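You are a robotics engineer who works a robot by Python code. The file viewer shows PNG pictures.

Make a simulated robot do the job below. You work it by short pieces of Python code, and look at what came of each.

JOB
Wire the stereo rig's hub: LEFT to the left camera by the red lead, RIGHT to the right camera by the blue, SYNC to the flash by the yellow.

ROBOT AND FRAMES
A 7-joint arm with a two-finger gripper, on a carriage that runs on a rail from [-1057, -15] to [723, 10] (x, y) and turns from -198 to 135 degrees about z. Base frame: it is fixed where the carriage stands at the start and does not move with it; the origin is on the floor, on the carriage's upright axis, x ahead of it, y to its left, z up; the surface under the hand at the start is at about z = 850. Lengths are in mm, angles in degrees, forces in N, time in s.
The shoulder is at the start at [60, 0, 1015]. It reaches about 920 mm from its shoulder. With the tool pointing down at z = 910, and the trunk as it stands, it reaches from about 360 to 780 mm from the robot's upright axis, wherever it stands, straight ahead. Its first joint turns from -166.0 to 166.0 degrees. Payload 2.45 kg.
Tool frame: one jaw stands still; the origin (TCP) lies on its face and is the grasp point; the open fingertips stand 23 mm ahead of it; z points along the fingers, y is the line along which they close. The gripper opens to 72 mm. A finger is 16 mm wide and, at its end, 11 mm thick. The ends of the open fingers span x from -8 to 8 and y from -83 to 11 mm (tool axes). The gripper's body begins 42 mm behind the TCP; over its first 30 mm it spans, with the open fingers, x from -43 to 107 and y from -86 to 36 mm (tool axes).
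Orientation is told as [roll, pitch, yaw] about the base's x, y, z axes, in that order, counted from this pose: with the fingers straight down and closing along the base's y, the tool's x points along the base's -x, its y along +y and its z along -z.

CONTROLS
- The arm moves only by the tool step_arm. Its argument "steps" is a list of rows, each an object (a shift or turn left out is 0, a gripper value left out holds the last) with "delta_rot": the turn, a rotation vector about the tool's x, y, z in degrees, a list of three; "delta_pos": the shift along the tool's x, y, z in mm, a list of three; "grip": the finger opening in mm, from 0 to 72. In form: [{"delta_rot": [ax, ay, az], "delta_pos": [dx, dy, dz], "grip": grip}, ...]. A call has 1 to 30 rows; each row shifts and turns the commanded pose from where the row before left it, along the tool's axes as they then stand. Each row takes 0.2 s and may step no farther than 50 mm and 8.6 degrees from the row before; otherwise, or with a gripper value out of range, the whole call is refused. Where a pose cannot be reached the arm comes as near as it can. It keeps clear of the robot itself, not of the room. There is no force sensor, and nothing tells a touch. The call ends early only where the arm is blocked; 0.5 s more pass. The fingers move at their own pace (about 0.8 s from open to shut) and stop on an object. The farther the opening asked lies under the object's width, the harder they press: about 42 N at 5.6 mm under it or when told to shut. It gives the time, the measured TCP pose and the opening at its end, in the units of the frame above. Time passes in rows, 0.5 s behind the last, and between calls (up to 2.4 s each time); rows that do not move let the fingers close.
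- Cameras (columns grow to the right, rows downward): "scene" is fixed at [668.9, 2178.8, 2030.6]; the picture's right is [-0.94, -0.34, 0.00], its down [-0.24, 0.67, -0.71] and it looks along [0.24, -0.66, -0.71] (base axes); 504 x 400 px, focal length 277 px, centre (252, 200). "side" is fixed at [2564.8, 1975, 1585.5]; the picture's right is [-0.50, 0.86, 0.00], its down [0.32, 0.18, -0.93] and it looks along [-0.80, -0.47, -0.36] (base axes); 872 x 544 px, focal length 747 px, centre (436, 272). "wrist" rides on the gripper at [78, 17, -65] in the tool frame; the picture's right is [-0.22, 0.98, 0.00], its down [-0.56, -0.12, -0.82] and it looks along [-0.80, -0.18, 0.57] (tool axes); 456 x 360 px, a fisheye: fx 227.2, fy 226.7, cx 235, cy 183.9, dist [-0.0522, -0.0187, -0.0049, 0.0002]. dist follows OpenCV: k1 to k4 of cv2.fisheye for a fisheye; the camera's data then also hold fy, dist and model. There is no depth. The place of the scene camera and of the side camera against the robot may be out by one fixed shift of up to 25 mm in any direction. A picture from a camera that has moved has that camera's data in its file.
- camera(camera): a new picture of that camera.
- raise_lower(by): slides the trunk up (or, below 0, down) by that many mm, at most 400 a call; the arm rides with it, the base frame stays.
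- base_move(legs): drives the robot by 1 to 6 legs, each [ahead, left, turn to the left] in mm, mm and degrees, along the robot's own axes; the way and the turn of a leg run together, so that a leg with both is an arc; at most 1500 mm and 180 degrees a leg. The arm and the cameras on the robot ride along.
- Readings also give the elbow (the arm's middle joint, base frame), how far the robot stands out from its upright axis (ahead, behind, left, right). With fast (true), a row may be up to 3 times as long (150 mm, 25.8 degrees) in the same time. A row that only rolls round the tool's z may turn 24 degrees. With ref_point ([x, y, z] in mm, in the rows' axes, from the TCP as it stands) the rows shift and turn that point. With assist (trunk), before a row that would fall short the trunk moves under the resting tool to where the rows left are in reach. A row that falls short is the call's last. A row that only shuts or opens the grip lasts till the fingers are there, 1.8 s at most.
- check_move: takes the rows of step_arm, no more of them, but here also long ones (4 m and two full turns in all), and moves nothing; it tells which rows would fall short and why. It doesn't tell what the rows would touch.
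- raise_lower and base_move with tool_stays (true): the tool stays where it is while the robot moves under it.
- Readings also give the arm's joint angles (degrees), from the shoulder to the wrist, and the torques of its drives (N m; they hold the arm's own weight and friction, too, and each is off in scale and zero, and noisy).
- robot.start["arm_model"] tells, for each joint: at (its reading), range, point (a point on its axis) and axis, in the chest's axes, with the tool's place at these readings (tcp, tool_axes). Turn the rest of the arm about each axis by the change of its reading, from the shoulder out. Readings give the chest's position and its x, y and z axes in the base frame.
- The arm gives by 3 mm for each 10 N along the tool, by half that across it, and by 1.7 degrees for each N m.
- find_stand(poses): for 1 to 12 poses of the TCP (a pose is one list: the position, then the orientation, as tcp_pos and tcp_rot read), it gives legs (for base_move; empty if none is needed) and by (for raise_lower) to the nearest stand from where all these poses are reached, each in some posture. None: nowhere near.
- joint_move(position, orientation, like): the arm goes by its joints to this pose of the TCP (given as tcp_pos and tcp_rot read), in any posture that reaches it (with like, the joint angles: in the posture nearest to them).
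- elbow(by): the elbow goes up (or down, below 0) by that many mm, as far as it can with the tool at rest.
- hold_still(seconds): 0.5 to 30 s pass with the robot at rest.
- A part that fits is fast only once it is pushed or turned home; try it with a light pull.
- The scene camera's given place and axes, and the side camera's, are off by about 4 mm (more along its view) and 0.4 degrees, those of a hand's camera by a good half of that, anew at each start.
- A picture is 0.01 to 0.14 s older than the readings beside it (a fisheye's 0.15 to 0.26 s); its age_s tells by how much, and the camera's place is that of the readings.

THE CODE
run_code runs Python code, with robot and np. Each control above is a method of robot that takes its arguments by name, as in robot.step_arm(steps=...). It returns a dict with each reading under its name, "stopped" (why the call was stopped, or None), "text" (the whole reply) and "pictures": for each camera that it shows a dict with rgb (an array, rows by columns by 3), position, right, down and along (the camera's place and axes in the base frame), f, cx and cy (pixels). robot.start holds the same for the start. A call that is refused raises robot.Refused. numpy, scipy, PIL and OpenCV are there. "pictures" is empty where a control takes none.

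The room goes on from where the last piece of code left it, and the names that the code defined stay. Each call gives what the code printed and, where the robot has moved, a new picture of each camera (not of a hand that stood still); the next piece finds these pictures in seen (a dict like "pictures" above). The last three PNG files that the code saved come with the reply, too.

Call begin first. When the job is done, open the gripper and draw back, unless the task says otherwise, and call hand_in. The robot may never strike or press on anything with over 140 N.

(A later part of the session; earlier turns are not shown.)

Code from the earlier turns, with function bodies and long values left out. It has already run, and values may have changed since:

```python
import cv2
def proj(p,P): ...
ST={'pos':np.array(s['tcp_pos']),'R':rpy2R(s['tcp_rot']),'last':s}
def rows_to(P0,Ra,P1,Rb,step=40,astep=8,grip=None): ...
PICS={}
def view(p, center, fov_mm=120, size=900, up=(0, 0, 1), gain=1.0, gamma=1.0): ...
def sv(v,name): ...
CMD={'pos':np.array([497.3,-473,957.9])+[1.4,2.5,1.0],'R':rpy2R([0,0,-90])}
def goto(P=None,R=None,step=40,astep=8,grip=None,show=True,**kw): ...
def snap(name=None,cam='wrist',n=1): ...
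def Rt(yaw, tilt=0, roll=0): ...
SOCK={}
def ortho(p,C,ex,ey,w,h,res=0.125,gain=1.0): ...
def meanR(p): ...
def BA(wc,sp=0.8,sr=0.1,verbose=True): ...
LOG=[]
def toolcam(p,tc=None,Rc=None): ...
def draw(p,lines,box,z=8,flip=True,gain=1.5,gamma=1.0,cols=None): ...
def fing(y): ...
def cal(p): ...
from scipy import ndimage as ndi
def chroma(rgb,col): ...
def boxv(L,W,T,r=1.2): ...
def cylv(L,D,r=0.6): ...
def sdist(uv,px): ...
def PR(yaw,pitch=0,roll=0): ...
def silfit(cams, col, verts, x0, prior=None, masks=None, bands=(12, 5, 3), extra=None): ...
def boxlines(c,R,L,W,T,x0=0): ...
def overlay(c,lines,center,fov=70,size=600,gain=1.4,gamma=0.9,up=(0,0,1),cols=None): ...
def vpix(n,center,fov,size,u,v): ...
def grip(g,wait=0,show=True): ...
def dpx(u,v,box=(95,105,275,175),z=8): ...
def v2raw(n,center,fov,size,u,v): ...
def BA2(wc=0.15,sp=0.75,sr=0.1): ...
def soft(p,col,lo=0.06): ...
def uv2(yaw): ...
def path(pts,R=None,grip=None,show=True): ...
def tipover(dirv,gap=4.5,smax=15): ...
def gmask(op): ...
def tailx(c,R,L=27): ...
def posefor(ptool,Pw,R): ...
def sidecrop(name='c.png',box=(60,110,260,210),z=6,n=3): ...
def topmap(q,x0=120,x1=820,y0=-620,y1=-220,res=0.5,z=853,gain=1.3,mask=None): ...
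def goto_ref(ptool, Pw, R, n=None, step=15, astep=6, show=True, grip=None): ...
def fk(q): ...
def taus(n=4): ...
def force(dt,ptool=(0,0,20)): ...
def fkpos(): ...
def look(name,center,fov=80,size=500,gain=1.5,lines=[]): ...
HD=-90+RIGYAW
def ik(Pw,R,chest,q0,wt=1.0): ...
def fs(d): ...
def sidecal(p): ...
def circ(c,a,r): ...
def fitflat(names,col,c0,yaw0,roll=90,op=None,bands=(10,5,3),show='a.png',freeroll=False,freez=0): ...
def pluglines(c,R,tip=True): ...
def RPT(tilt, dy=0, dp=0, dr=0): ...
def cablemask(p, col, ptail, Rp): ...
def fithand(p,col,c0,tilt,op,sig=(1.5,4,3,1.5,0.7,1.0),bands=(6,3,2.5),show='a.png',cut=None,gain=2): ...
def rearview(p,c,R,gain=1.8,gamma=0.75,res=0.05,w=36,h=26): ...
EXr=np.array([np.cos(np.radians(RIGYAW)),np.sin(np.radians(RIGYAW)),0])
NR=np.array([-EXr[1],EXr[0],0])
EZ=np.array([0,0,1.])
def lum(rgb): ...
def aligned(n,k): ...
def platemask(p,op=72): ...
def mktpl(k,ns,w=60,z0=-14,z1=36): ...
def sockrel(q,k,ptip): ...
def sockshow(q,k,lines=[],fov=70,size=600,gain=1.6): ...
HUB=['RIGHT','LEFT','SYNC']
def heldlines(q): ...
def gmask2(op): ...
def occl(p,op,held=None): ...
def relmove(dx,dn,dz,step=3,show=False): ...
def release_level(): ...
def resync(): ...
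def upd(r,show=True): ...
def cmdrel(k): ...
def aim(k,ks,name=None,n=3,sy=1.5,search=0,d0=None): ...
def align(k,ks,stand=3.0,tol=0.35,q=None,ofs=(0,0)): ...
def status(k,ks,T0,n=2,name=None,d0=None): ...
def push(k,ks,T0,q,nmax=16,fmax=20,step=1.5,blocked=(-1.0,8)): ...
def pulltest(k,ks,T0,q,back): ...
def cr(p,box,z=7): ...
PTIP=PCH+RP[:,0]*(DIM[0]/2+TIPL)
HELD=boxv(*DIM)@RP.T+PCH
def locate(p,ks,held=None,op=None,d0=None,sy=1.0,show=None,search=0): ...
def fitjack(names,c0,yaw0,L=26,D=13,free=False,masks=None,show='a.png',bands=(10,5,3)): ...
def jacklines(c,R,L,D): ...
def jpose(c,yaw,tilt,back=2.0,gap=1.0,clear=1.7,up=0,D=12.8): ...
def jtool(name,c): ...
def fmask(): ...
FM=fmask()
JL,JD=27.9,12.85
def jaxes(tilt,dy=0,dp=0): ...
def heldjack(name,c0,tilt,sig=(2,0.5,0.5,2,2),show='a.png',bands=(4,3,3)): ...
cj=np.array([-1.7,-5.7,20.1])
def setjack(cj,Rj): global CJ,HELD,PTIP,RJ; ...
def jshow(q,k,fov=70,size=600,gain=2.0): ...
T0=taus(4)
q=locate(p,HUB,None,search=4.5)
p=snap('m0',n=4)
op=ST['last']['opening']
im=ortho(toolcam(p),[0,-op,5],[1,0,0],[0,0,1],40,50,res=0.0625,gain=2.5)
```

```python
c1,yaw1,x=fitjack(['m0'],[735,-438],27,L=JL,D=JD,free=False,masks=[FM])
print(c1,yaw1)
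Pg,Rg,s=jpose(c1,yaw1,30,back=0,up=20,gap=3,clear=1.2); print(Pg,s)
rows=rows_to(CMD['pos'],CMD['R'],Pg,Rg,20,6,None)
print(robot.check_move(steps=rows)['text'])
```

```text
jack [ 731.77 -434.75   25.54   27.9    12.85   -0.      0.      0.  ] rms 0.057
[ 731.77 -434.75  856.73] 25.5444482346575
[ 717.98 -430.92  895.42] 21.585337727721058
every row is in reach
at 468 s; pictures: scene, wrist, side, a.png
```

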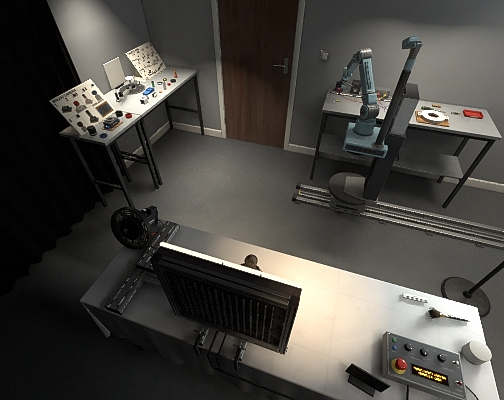

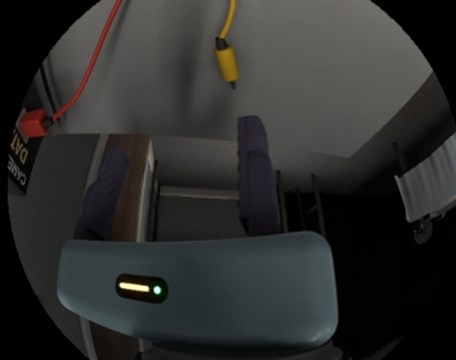

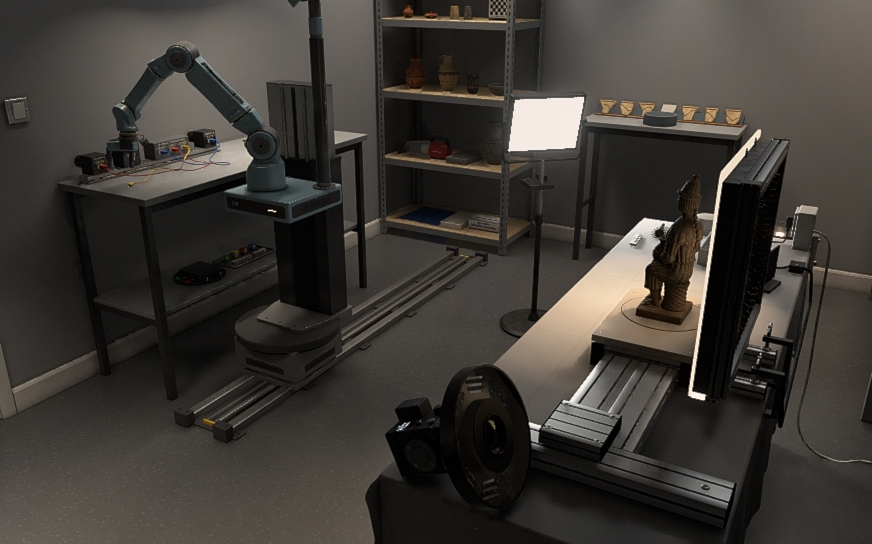

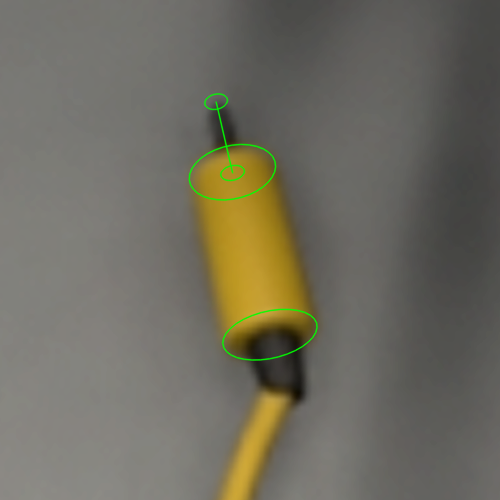

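```python
goto(Pg+[0,0,35],Rg,step=15,astep=5,grip=26,show=False)
goto(Pg,Rg,step=10)
snap('m1',n=3)
c2,yaw2,x=fitjack(['m1'],c1[:2],yaw1,L=JL,D=JD,free=False,masks=[FM],bands=(6,4,3))
print(c2,yaw2,'in tool',jtool('m1',c2))
sidecrop('c.png',box=(70,120,190,200),z=9)
```

```text
t 470.7 pos [718.1, -433.2, 894.8] rot [0.4, -30.4, 25.3] open 25.9 stop None  q [71.8, 41.2, 2.9, 104.6, 27.3, 53.4, -141.9]
  err [ 0.12 -2.28 -0.62] [ 0.48 -0.21 -0.04]
jack [ 728.28 -434.99   25.33   27.9    12.41   -0.      0.     -0.  ] rms 0.473
[ 728.28 -434.99  856.5 ] 25.330370042601334 in tool [12.7  -6.75 36.47]
at 471 s; pictures: scene, wrist, side, a.png, c.png
```

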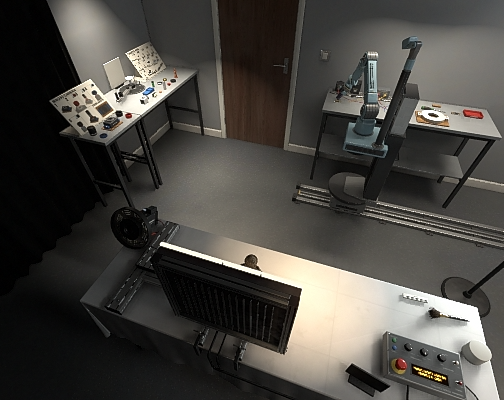

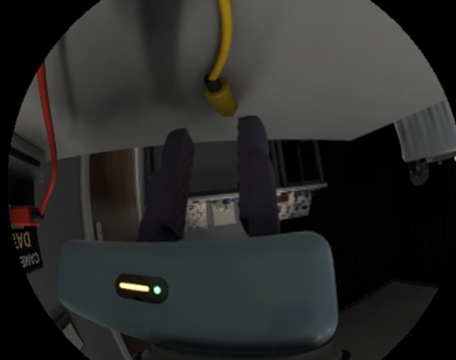

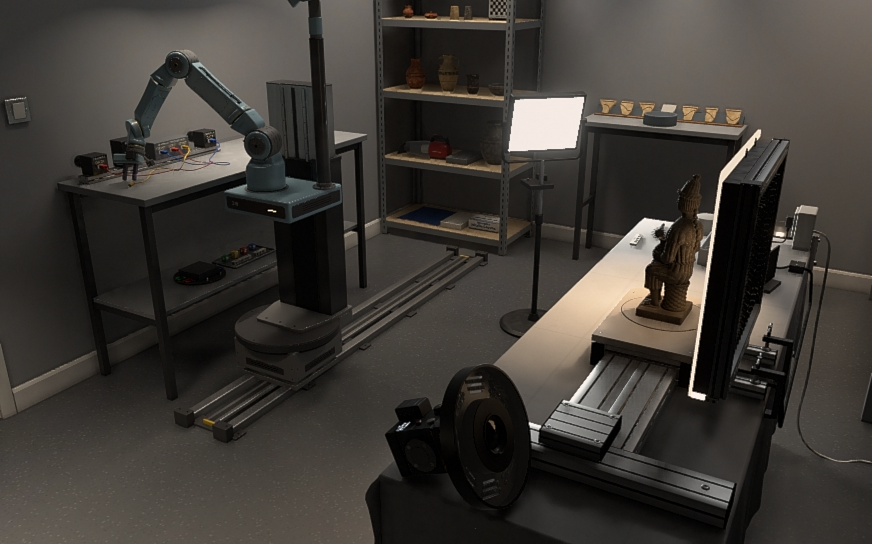

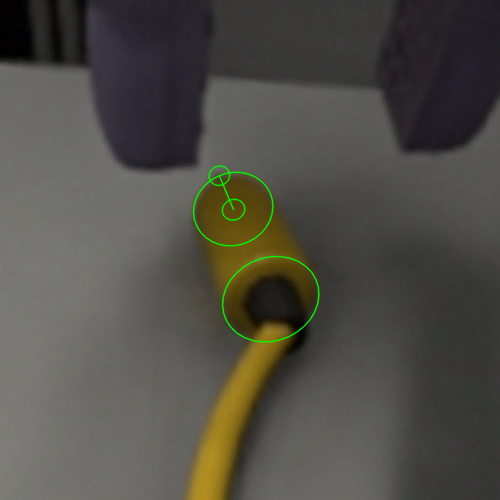

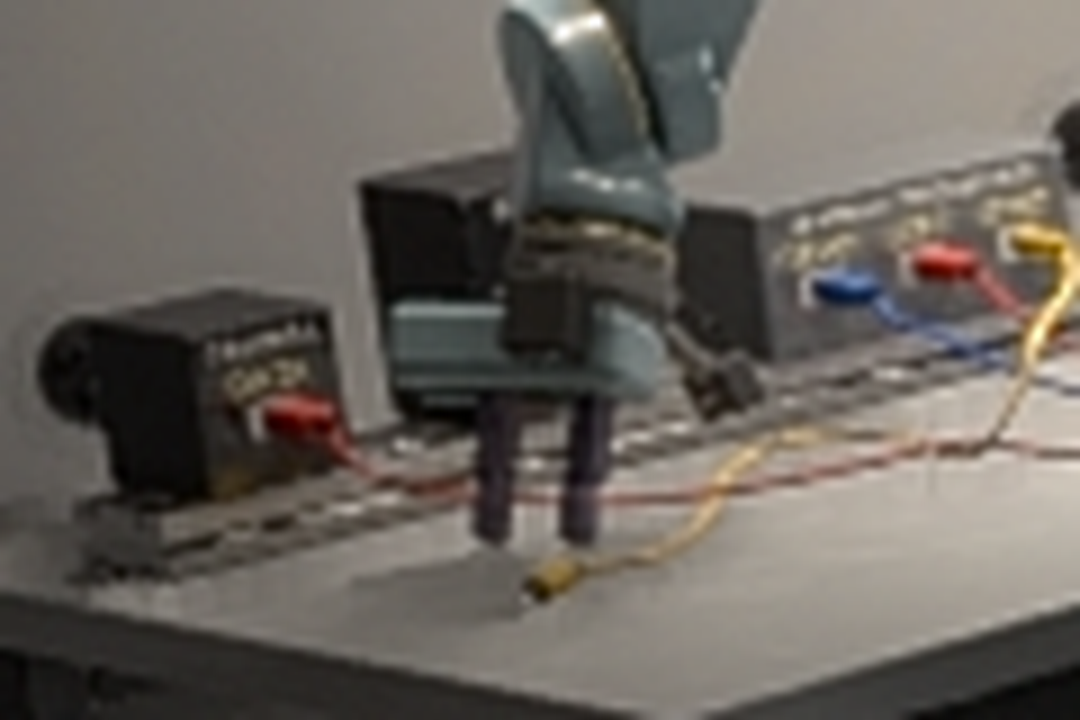

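```python
soft_old=soft
def soft(c,col):
    if col!='yellow': return soft_old(c,col)
    rgb=ndi.gaussian_filter(c['rgb'].astype(float),(0.4,0.4,0)); r,g,b=rgb[...,0],rgb[...,1],rgb[...,2]
    y=np.clip((r+g)/2-b,0,None)
    core=(y/((r+g)/2+3)>0.6)&(y>12)
    w=ndi.gaussian_filter(core.astype(float),1.5); yf=ndi.gaussian_filter(y*core,1.5)/np.maximum(w,1e-6)
    return np.where(core,1,np.where(w>0.002,np.clip(y/np.maximum(yf,10),0,1),0))
ims=[]
for n in ['m1','k7','k5']:
    p=PICS[n]; ims.append(np.vstack([cv2.resize(np.clip(p['rgb'][60:170,180:260]*2.0,0,255).astype(np.uint8),None,fx=4,fy=4,interpolation=cv2.INTER_NEAREST),cv2.resize(np.repeat((soft(p,'yellow')[60:170,180:260]*255).astype(np.uint8)[...,None],3,2),None,fx=4,fy=4,interpolation=cv2.INTER_NEAREST)]))
sv(np.hstack(ims),'b.png')
c2,yaw2,x=fitjack(['m1'],c1[:2],yaw1,L=JL,D=JD,free=False,masks=[FM],bands=(6,4,3))
print(c2,yaw2,'in tool',jtool('m1',c2))
for n in ['k4','k5','k7','k8']: heldjack(n,cj,10,show=None)
```

```text
jack [ 727.73 -435.12   25.34   27.9    12.83    0.     -0.     -0.  ] rms 0.145
[ 727.73 -435.12  856.72] 25.342565884878955 in tool [13.07 -6.62 36.01]
held [-0.18 -0.09  0.13  0.34 -0.89] sd [0.57 0.18 0.46 0.63 1.14] rms 0.084 c [-1.55 -5.79 19.94] tip [-29.15  -5.62  24.36]
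held [-0.49  0.03  0.23  0.86 -0.4 ] sd [0.62 0.2  0.51 0.64 1.12] rms 0.104 c [-1.26 -5.67 19.79] tip [-28.82  -5.25  24.46]
held [0.   0.06 0.11 1.54 0.1 ] sd [0.56 0.18 0.44 0.68 1.1 ] rms 0.133 c [-1.72 -5.64 19.99] tip [-29.23  -4.89  24.89]
held [ 0.04 -0.15  0.16  0.29 -0.25] sd [0.59 0.19 0.48 0.65 1.08] rms 0.138 c [-1.77 -5.85 19.95] tip [-29.31  -5.71  24.68]
at 471 s; pictures: b.png, a.png
```

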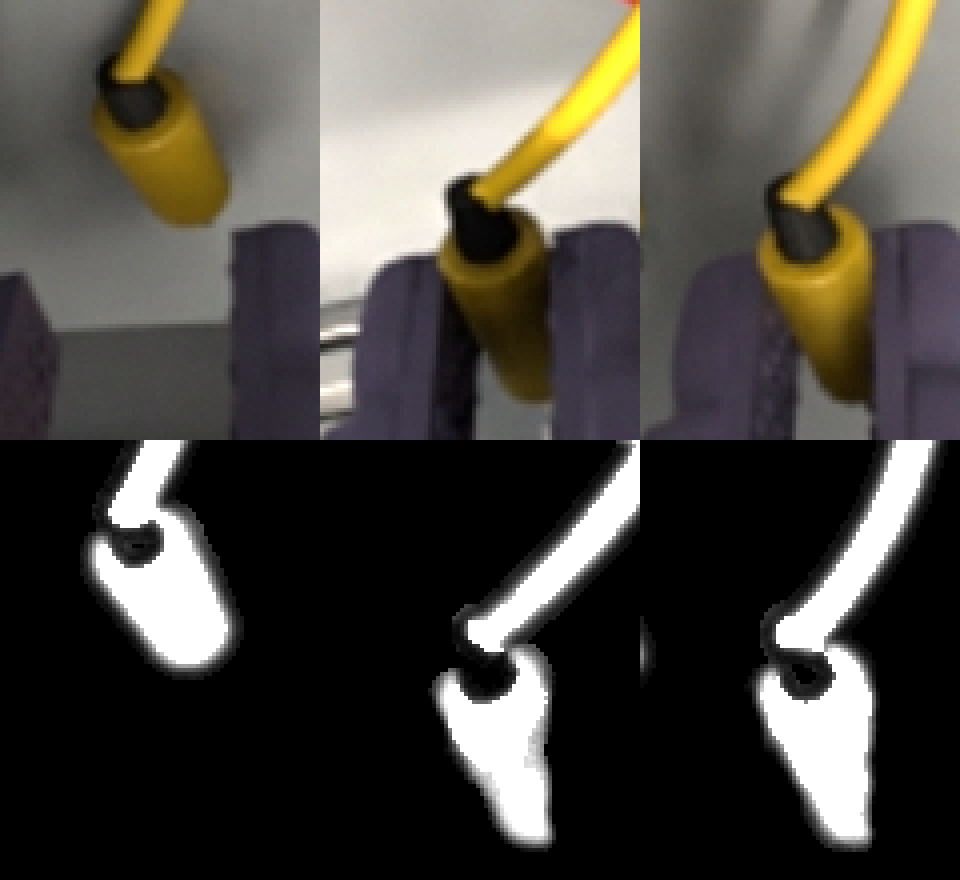

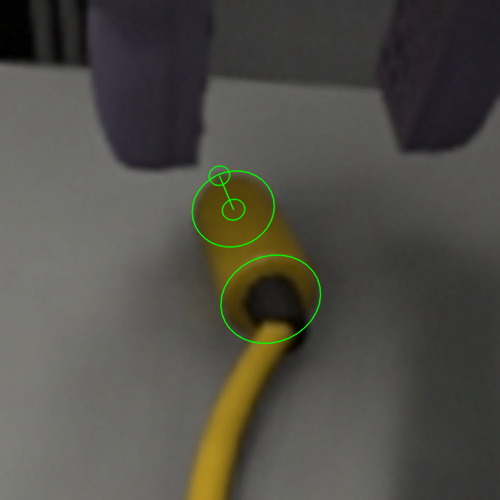

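```python
goto(CMD['pos']+Rg[:,1]*1.2+[0,0,-13],step=5)
snap('m2',n=3)
c3,yaw3,x=fitjack(['m2'],c2[:2],yaw1,L=JL,D=JD,free=False,masks=[FM],bands=(6,4,3))
print(c3,yaw3,'in tool',jtool('m2',c3))
c4,yaw4,x=fitjack(['m0','m1','m2'],c2[:2],yaw1,L=JL,D=JD,free=False,masks=[FM]*3,bands=(6,4,3))
for i,n in enumerate(['m0','m1','m2']): print(n,jtool(n,c4+x[5+3*i:8+3*i]),cal(n)['tp'],PICS[n]['cpos'])
```

```text
t 471.7 pos [717.9, -431.8, 880.3] rot [0.4, -30.4, 25.3] open 25.9 stop None  q [72.2, 42.6, 3.4, 105.2, 28.6, 51.4, -142.7]
  err [ 0.44 -1.96 -2.12] [ 0.48 -0.21 -0.04]
jack [ 724.3  -436.9    25.09   27.9    12.58   -0.      0.     -0.  ] rms 0.375
[ 724.3  -436.9   856.59] 25.08964679267422 in tool [ 9.25 -7.71 21.18]
jack [ 730.1  -435.13   25.57   27.9    12.85    0.23   -0.06    2.     -0.01    0.64   -1.2    -0.22   -0.48   -2.26] rms 0.151
m0 [11.87 -5.34 85.37] [ 724.8  -432.15  944.85] [ 725. -430.  945.]
m1 [11.6  -7.08 38.25] [ 718.72 -432.34  894.43] [ 717.98 -430.92  895.42]
m2 [ 5.49 -8.95 25.84] [ 718.57 -431.24  879.58] [ 717.46 -429.84  882.42]
at 472 s; pictures: scene, wrist, side, a.png
```

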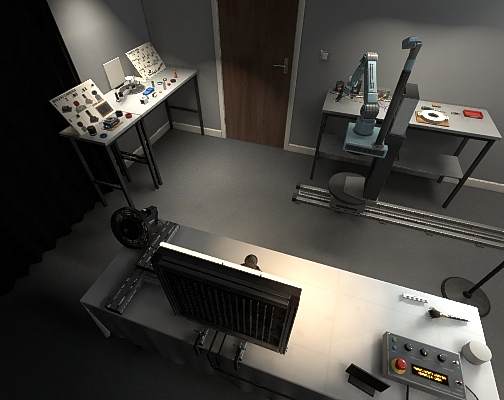

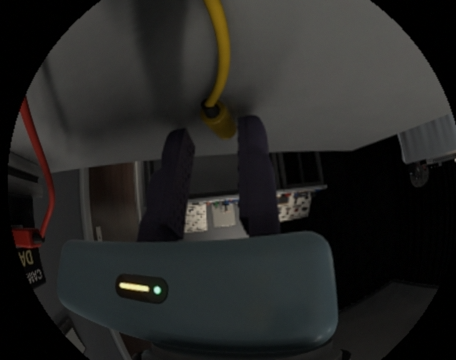

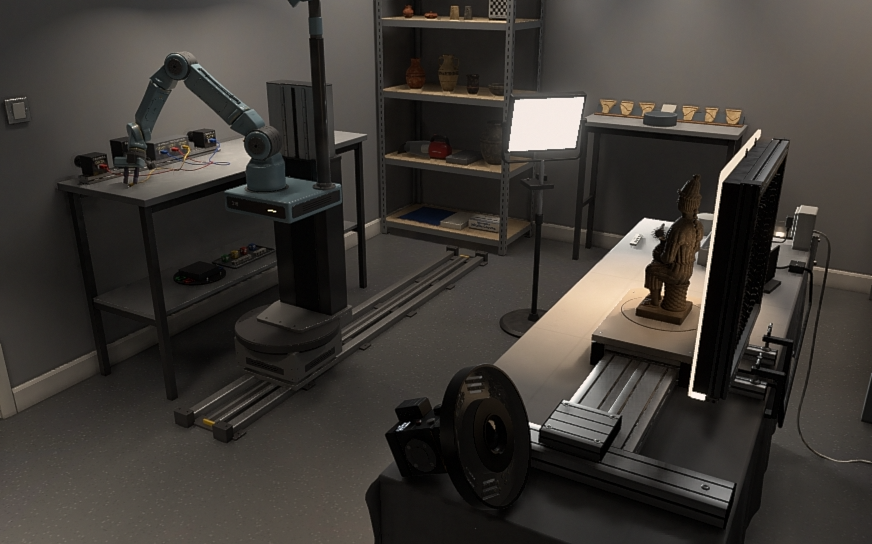

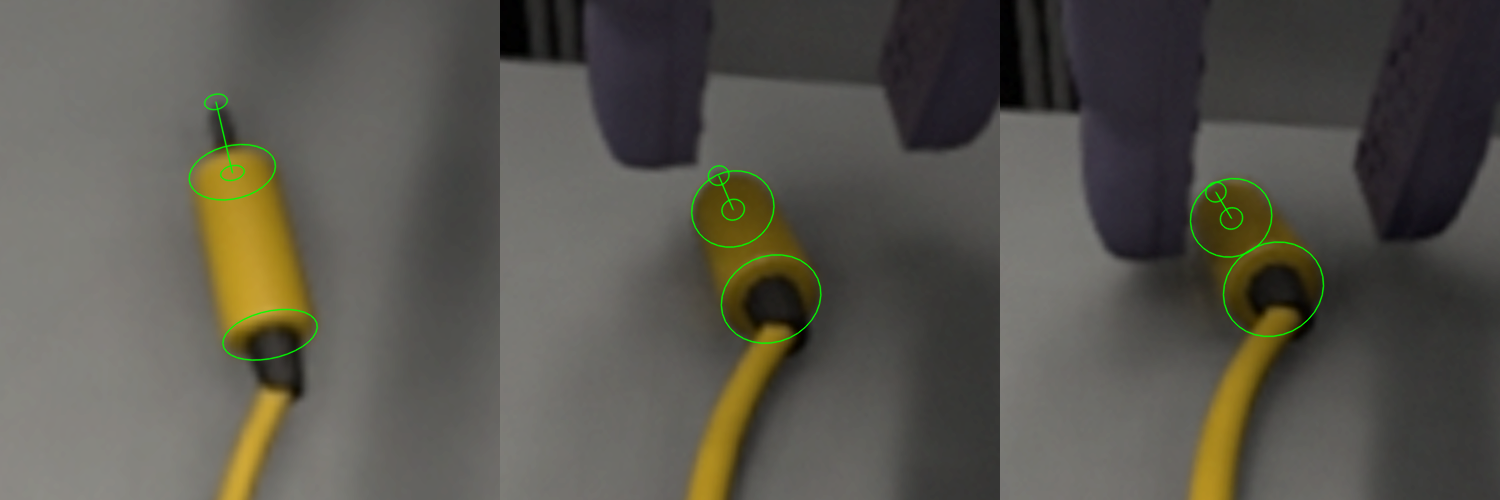

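```python
h=np.array([np.cos(np.radians(yaw1)),np.sin(np.radians(yaw1)),0])
goto(CMD['pos']-h*1.5-Rg[:,1]*0.8+[0,0,-3],step=3,show=False)
T0=taus(4)
for i in range(6):
    goto(CMD['pos']+[0,0,-1],show=False); F=force(taus(3)-T0); print(CMD['pos'],ST['pos'],F)
    if F[2]>2.5: break
snap('m3',n=4)
c4,yaw4,x=fitjack(['m0','m1','m2','m3'],c4[:2],yaw1,L=JL,D=JD,free=False,masks=[FM]*4,bands=(6,4,3))
for i,n in enumerate(['m0','m1','m2','m3']): print(n,jtool(n,c4+x[5+3*i:8+3*i]),cal(n)['tp'],PICS[n]['cpos'])
```

```text
[ 716.45 -431.21  878.42] [ 717.2 -434.8  877.7] [ 0.17  0.25 -0.44]
[ 716.45 -431.21  877.42] [ 716.5 -433.4  875.1] [ 0.43 -0.15 -0.18]
[ 716.45 -431.21  876.42] [ 716.9 -432.4  874.5] [ 0.23 -0.07 -0.36]
[ 716.45 -431.21  875.42] [ 716.9 -432.4  874.3] [0.16 0.15 2.63]
jack [ 729.62 -435.51   25.34   27.9    12.85    0.53    0.26    2.26    0.23    0.95   -1.08   -0.02   -0.18   -2.16   -8.24   -1.71    2.25] rms 0.206
m0 [12.02 -5.31 85.08] [ 724.8  -432.15  944.85] [ 725. -430.  945.]
m1 [11.75 -7.04 38.02] [ 718.72 -432.34  894.43] [ 717.98 -430.92  895.42]
m2 [ 5.7  -8.91 25.61] [ 718.57 -431.24  879.58] [ 717.46 -429.84  882.42]
m3 [ 5.84 -6.25 14.32] [ 716.69 -432.56  874.29] [ 716.45 -431.21  875.42]
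at 479 s; pictures: scene, wrist, side, a.png
```

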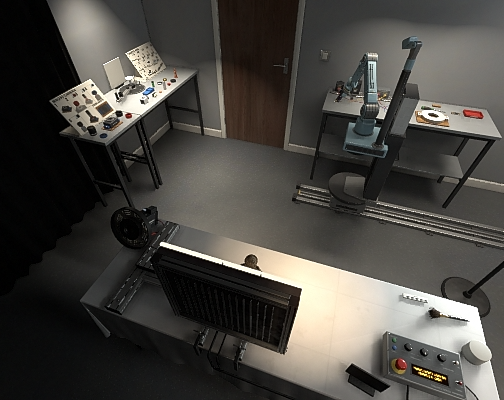

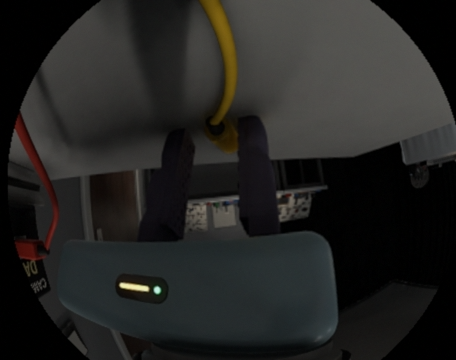

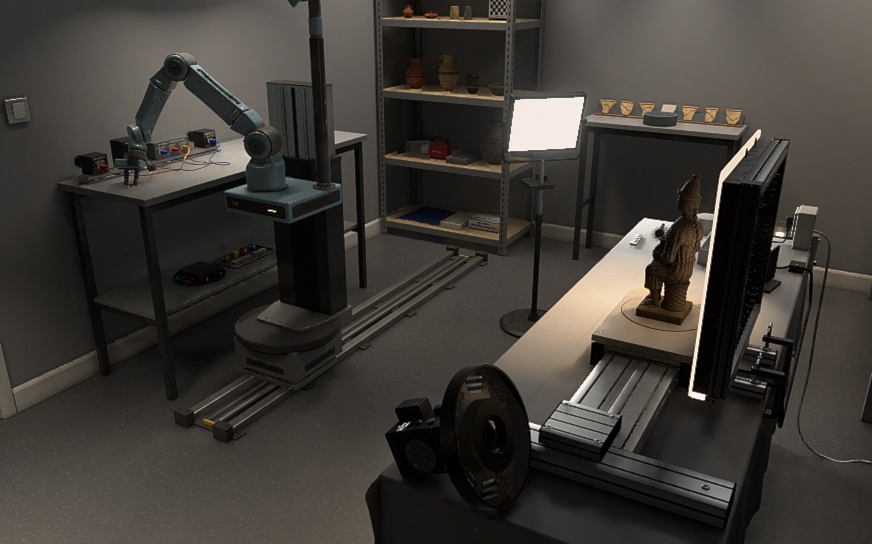

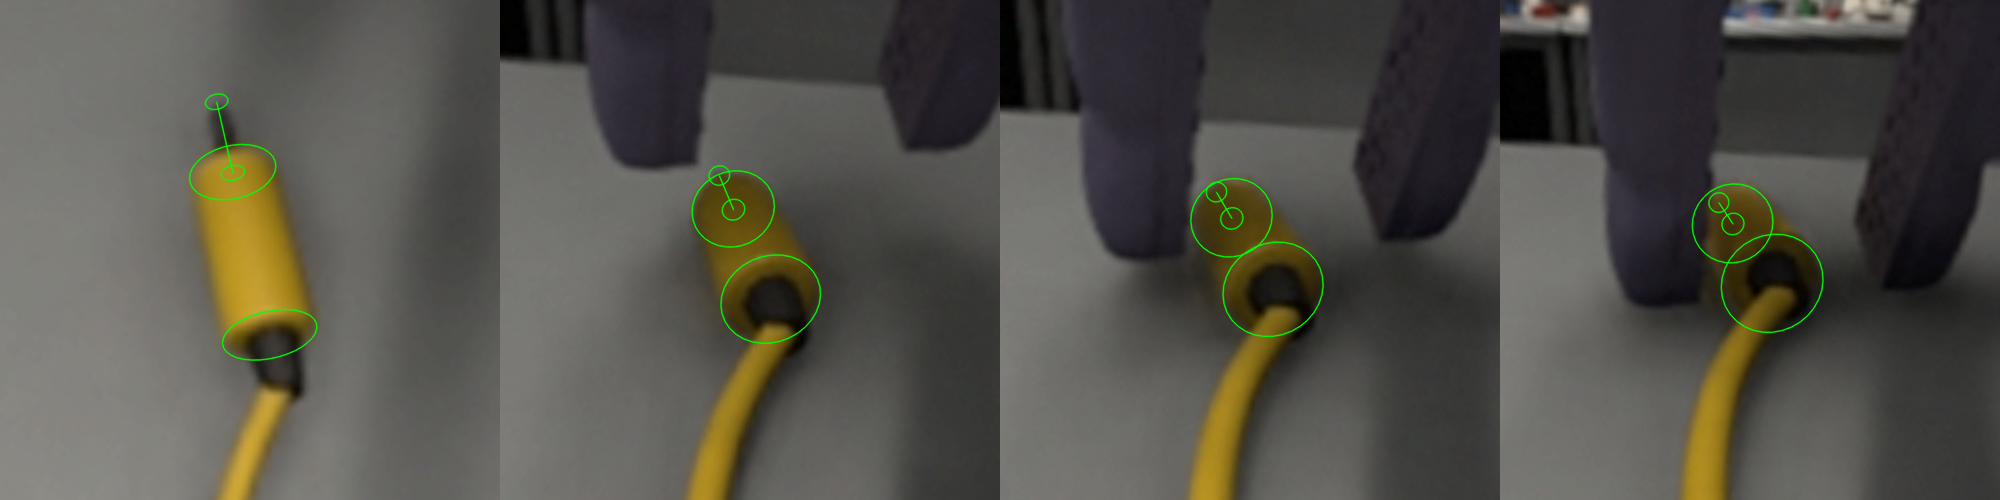

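```python
goto(CMD['pos']+[0,0,1.6],show=False)
goto(CMD['pos']-h*2.5,show=False)
print(force(taus(3)-T0))
snap('m4',n=4)
grip(16,1); grip(0,2)
print(force(taus(3)-T0))
snap('m5',n=4)
goto(CMD['pos']+[0,0,45],step=10)
snap('m6',n=4)
A=jaxes(30); c0=A@np.array([11,0,-18.4])+[0,-5.75,0]; print(c0)
sv(np.hstack([overlay(toolcam(PICS[n]),jacklines(c0,A,JL,JD),c0,50,600,up=A[:,2],gain=2.4) for n in('m4','m5','m6')]),'a.png')
sidecrop('c.png',box=(90,130,170,190),z=12)
```

```text
[-0.18  0.    0.48]
t 482.0 pos [716.2, -433.8, 875.8] rot [0.3, -30.4, 25.3] open 15.8 stop None  q [72.7, 43.2, 3.6, 105.0, 28.7, 51.1, -143.2]
t 483.2 pos [716.2, -433.8, 875.8] rot [0.3, -30.5, 25.3] open 11.6 stop None  q [72.7, 43.2, 3.6, 105.0, 28.7, 51.1, -143.2]
[-0.01 -0.17 -0.1 ]
t 485.5 pos [714.1, -436.1, 920.8] rot [0.4, -30.2, 25.2] open 11.8 stop None  q [72.1, 38.4, 2.7, 104.2, 24.5, 56.6, -140.3]
  err [-0.1  -3.81 -1.22] [ 0.4  -0.03 -0.14]
[-0.33 -5.75 21.43]
at 486 s; pictures: scene, wrist, side, a.png, c.png
```

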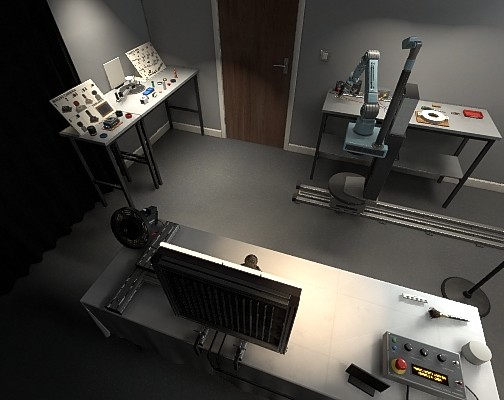

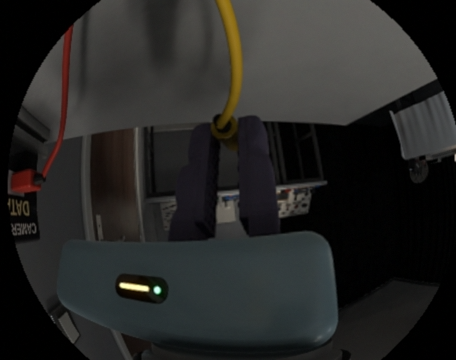

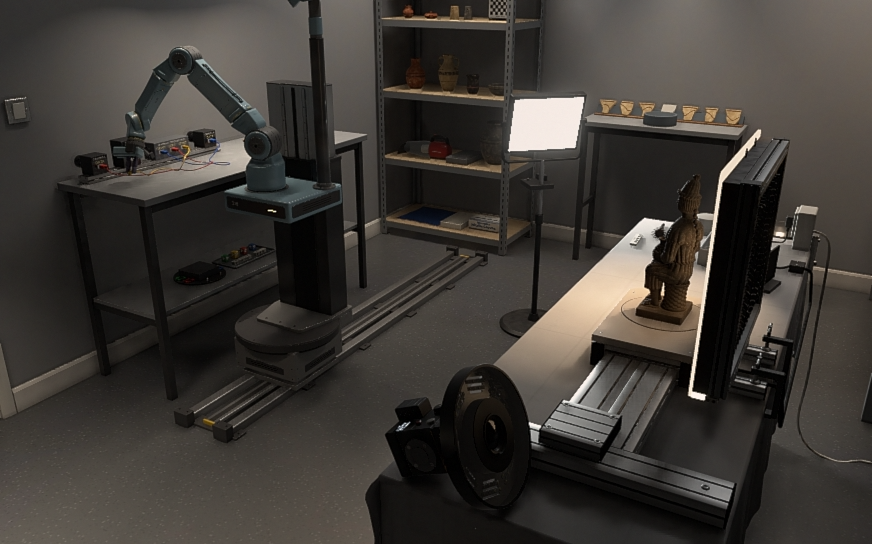

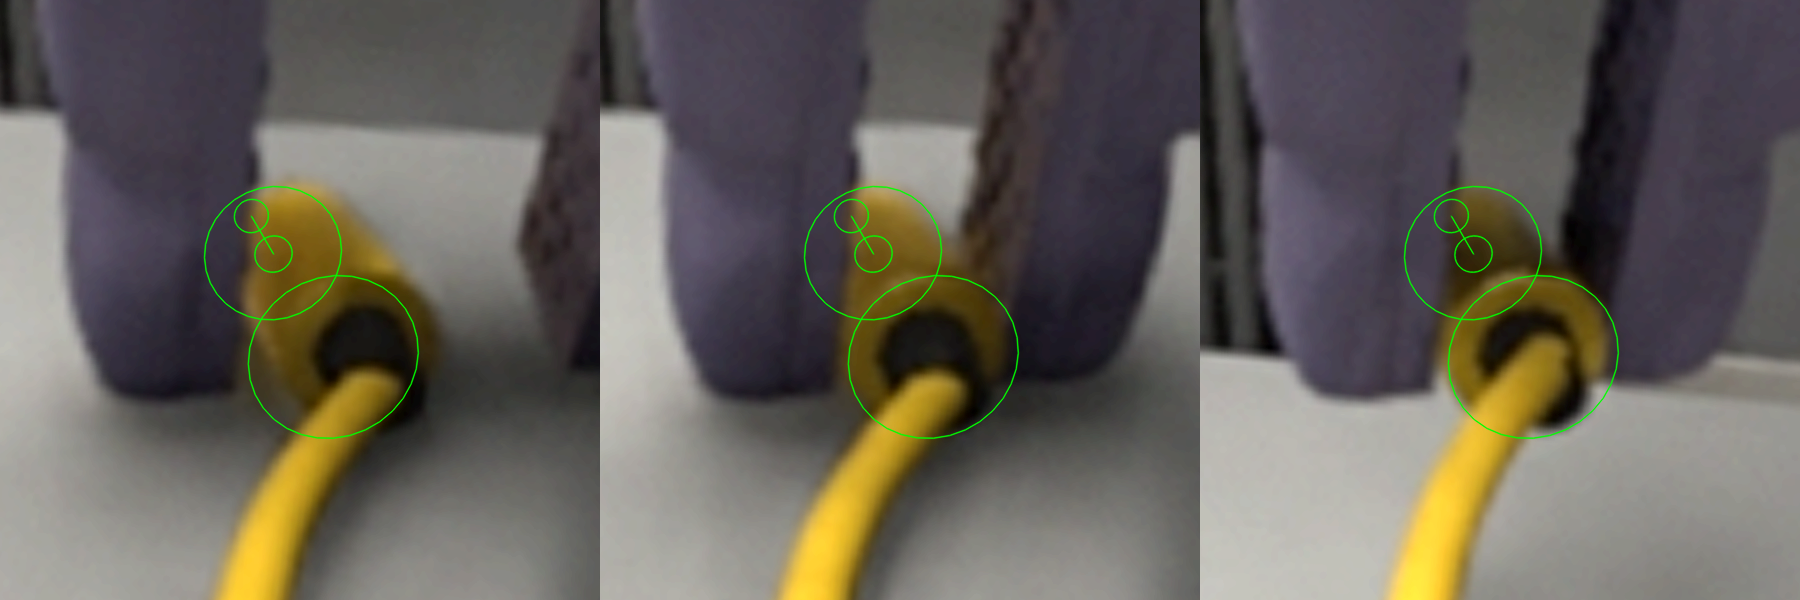

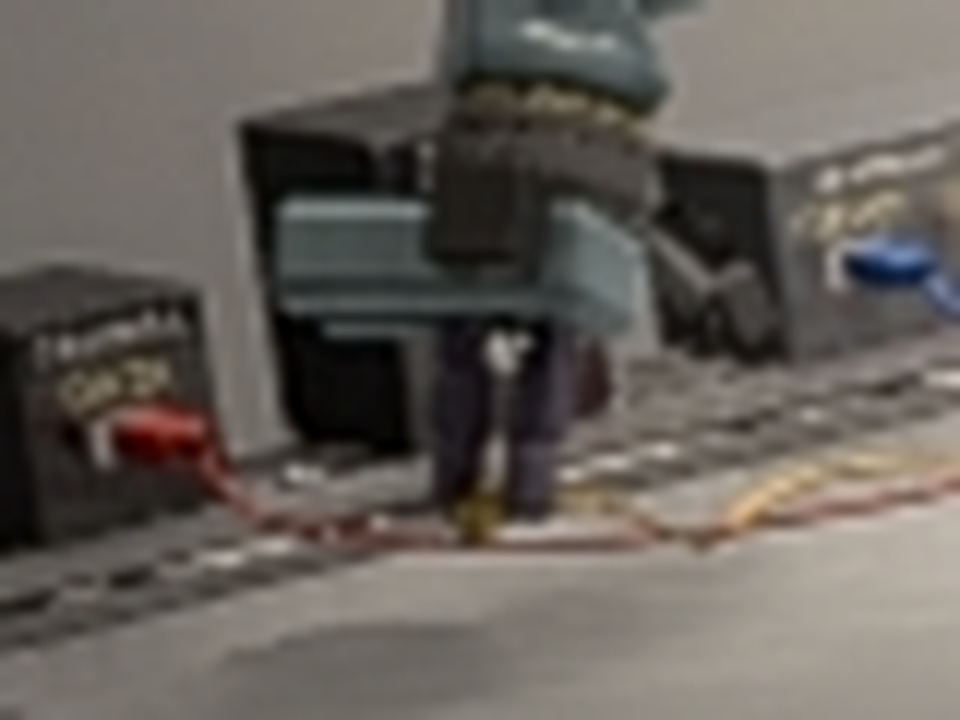

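```python
def cablemask(name,c0,A,poly,w=52):
    q=toolcam(PICS[name]); v=view(q,c0,50,600,up=A[:,2]); pts=[]
    for (u0,v0),(u1,v1) in zip(poly[:-1],poly[1:]):
        for t in np.linspace(0,1,20):
            u,vv=u0+(u1-u0)*t,v0+(v1-v0)*t
            pts.append(q['position']+v['along']*v['f']+(u-300)*v['right']+(vv-300)*v['down'])
    uv=proj(q,np.array(pts)); m=np.zeros((360,456),np.uint8); r=w/v['f']*227
    for a in uv: cv2.circle(m,(int(a[0]*16),int(a[1]*16)),int(r*16),1,-1,8,4)
    return m>0
FM0=FM.copy()
for n,poly in(('m5',[(330,360),(360,400),(320,410),(250,490),(215,600)]),('m6',[(330,350),(360,395),(320,370),(260,470),(220,600)])):
    FM=FM0|cablemask(n,c0,A,poly,58)
    heldjack(n,c0,30,sig=(3,0.3,0.4,1,2),show=n+'.png')
FM=FM0
goto([690,-425,965],Rt(5,30),step=15,astep=5,show=False)
goto([610,-440,965],Rt(-50,30),step=15,astep=5)
sidecrop('c.png',box=(90,120,210,200),z=9)
```

```text
held [2.6  0.19 0.05 0.12 1.99] sd [1.26 0.28 0.34 0.81 0.93] rms 0.181 c [-2.6  -5.56 22.69] tip [-26.31  -5.5   37.49]
held [ 1.65  0.76 -0.13  2.22  0.52] sd [1.7  0.38 0.46 1.47 1.26] rms 0.194 c [-1.69 -4.99 22.37] tip [-25.74  -3.9   36.56]
t 489.6 pos [609.4, -441.7, 963.2] rot [0.4, -30.0, -50.0] open 11.8 stop None  q [69.4, 22.5, -8.7, 126.9, 73.5, 19.7, -105.7]
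  err [-0.6 -1.7 -1.8] [ 0.22 -0.27  0.2 ]
at 490 s; pictures: scene, wrist, side, m5.png, m6.png, c.png
```

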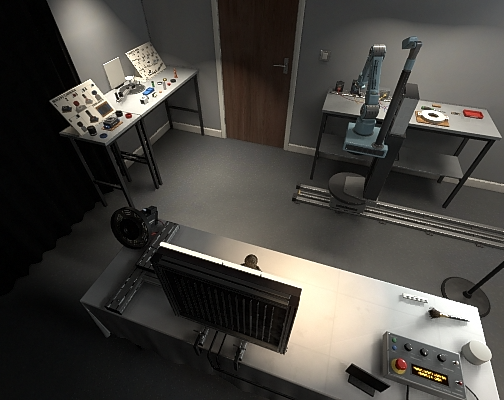

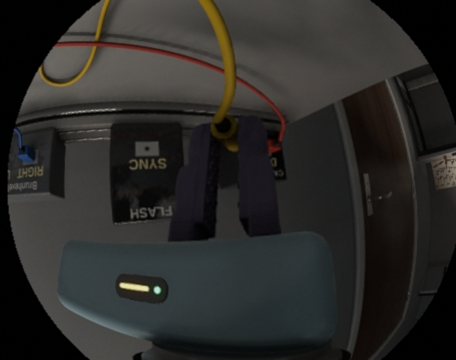

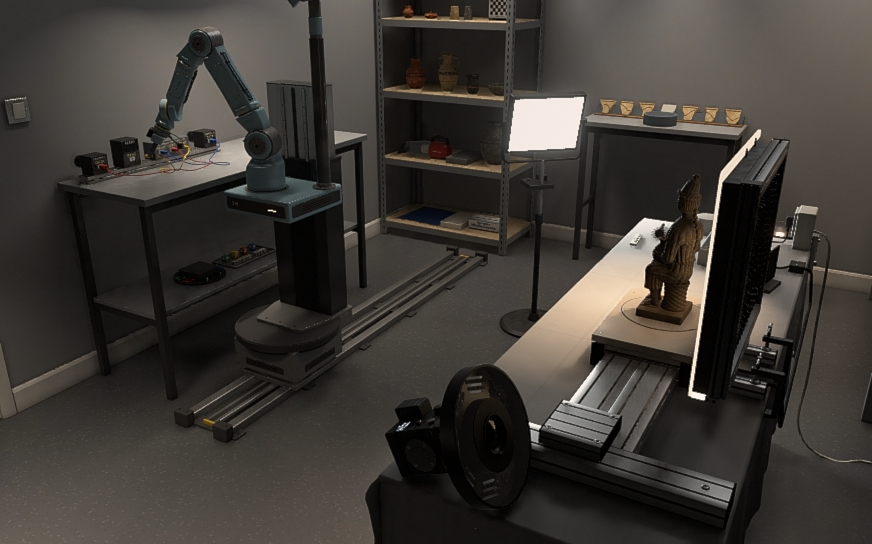

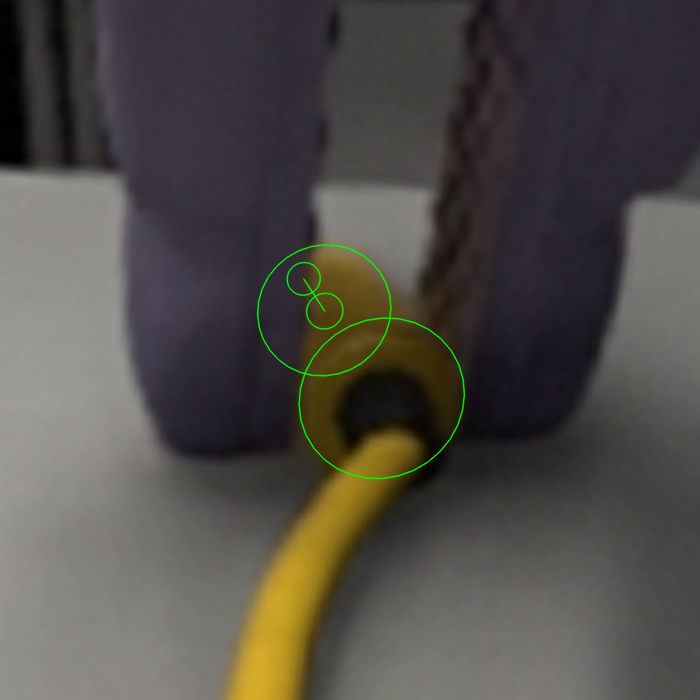

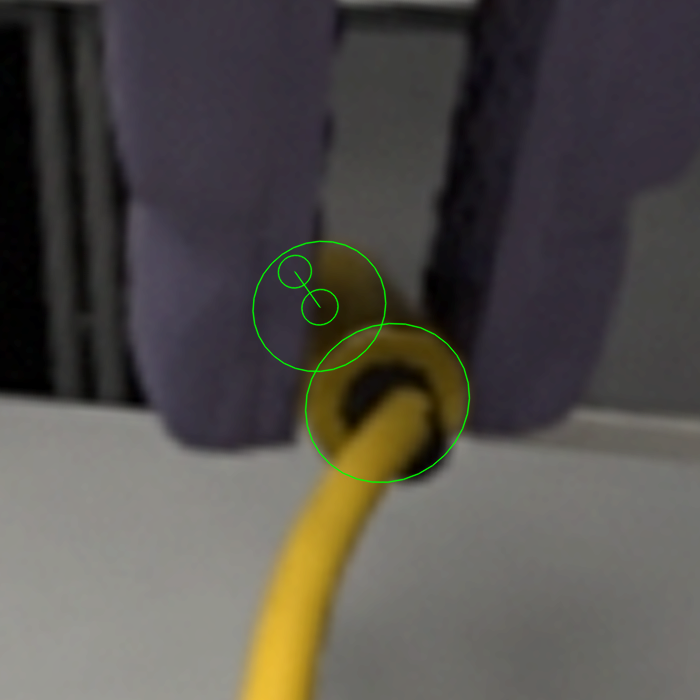

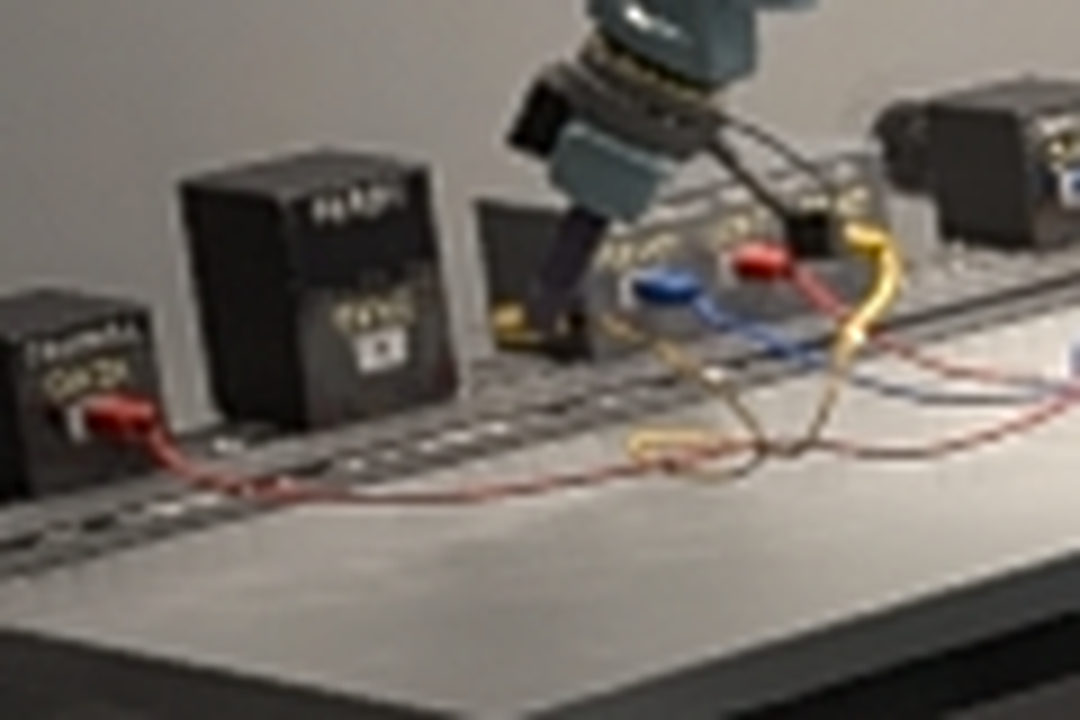

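```python
cj=c0+A[:,0]*2.0+[0,0.1,0]; Rj=jaxes(30,0.2,0.8); setjack(cj,Rj); print(PTIP)
RF=Rt(HD,30)
P1=posefor(PTIP,SOCK['flash']+NR*45-EXr*24+EZ*12,RF); P2=posefor(PTIP,SOCK['flash']-NR*20,RF)
rows=rows_to(CMD['pos'],CMD['R'],P1,RF,12,4,None)+rows_to(P1,RF,P2,RF,15,5,None)
t=robot.check_move(steps=rows)['text']; print(P1,P2,t)
if 'every row' in t:
    goto(P1,RF,step=12,astep=4)
    FL=['flash']
    e,q=aim('flash',FL,'n0',search=4.5,sy=2)
    sv(np.hstack([jshow(q,'flash',100),view(q,SOCK['flash'],100,600,gain=2,gamma=0.8)['rgb']]),'a.png')
    sidecrop('c.png',box=(90,120,210,200),z=9)
```

```text
[-26.07  -5.55  36.75]
[ 573.03 -505.17  942.59] [ 597.84 -569.86  930.59] every row is in reach
t 492.2 pos [573.2, -506.8, 940.1] rot [0.2, -30.0, -89.4] open 11.8 stop None  q [51.2, 32.8, -31.1, 118.9, 72.5, 10.5, -60.0]
  err [ 0.17 -1.63 -2.49] [ 0.   -0.17 -0.02]
vis [-22.77  44.96  10.01] vis-cmd [ 1.23 -0.04 -1.99] d [0.49 1.6  0.8 ] rms 0.18 [2401]
at 492 s; pictures: scene, wrist, side, a.png, c.png
```

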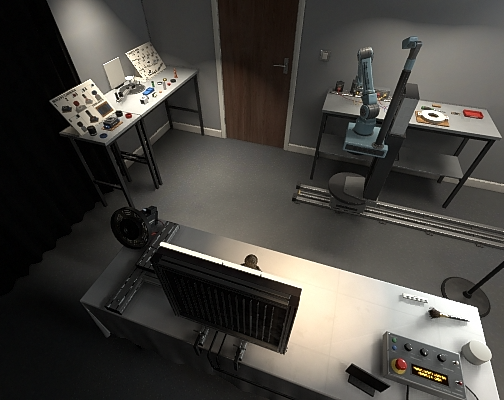

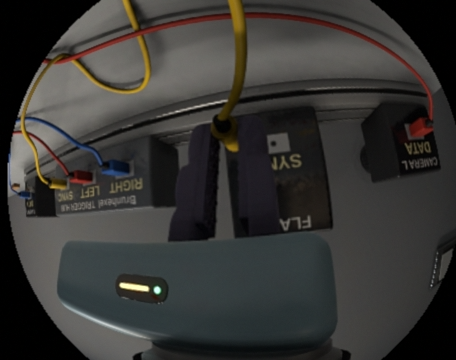

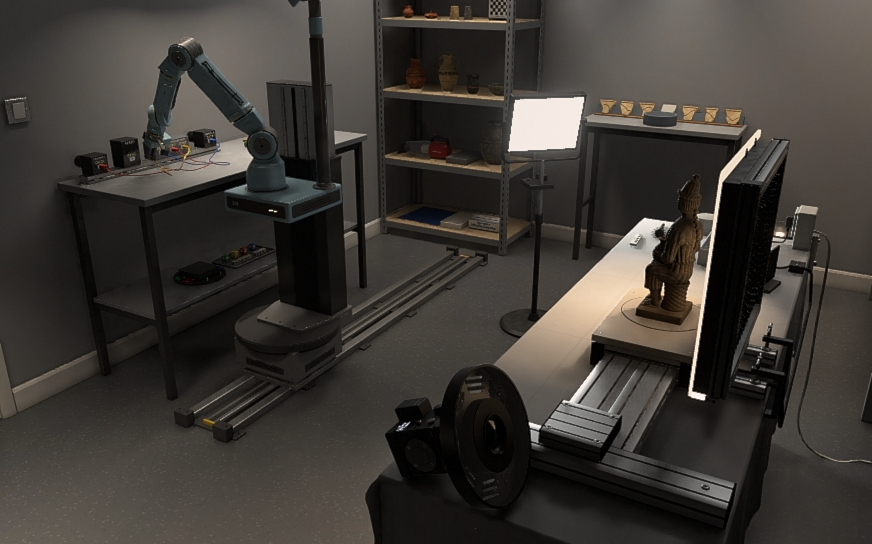

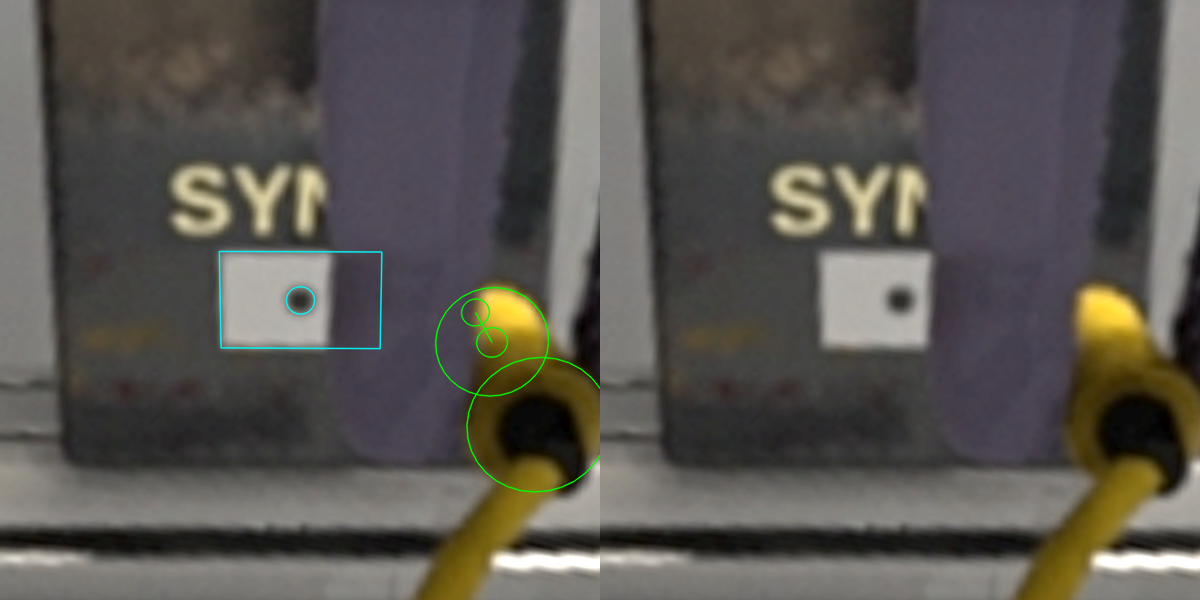

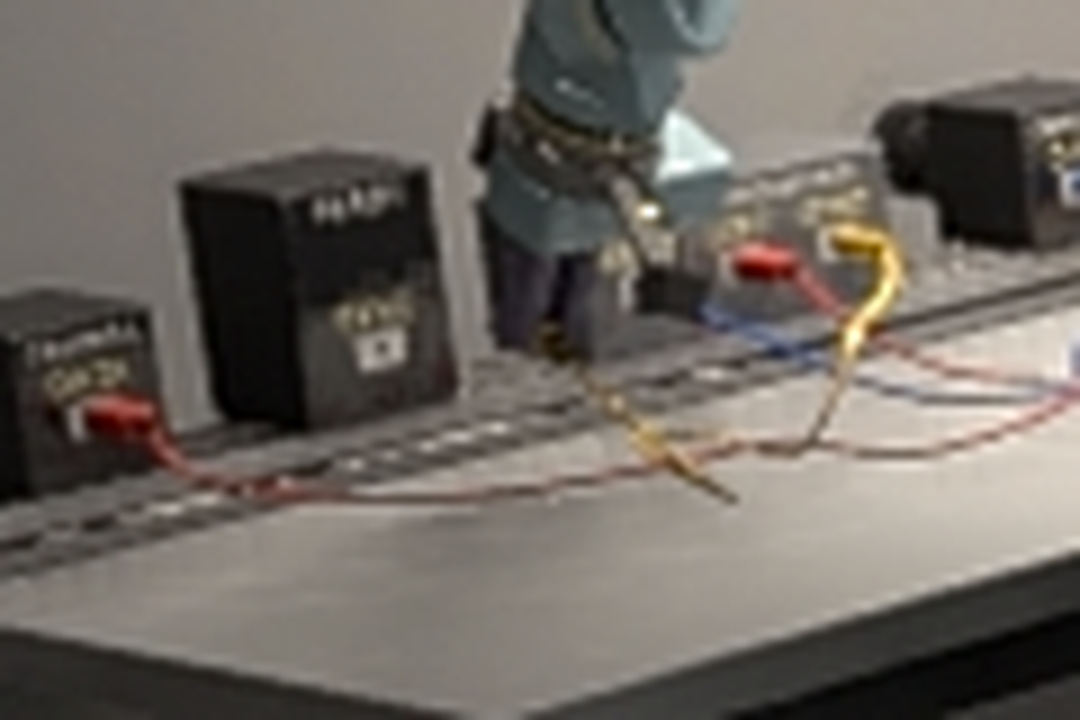

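```python
relmove(0,12-e[1],-e[2],step=8)
e,q=aim('flash',FL,'n1',d0=q['d'],sy=2)
ALL=['flash','RIGHT','LEFT','camL']
qa=locate(PICS['n1'],ALL,HELD,d0=q['d'],sy=2); print('all',sockrel(qa,'flash',PTIP),qa['n'],qa['rms'])
im1=jshow(q,'flash')
relmove(-e[0],0,-e[2],step=6)
e,q=aim('flash',FL,'n2',d0=q['d'],sy=2,search=3)
qa=locate(PICS['n2'],ALL,HELD,d0=q['d'],sy=2); print('all',sockrel(qa,'flash',PTIP),qa['n'],qa['rms'])
sv(np.hstack([im1,jshow(q,'flash'),view(q,SOCK['flash'],70,600,gain=2,gamma=0.8)['rgb']]),'a.png')
print(ST['last']['joint angles'])
```

```text
vis [-22.3   10.93  -1.39] vis-cmd [ 1.7  -1.11 -3.39] d [ 0.66  0.49 -0.97] rms 0.20 [2340]
all [-23.54  11.09  -1.22] [2441, 4553, 3390, 2486] 0.4956081310743857
vis [-3.93 10.63  1.25] vis-cmd [-2.23 -1.4  -2.13] d [-2.6   0.17  0.68] rms 0.24 [1244]
all [-5.18 10.92  1.34] [1348, 4634, 3288, 2521] 0.4968684629982446
[46.8, 39.2, -36.8, 111.6, 65.2, 16.6, -51.4]
at 495 s; pictures: scene, wrist, side, a.png
```

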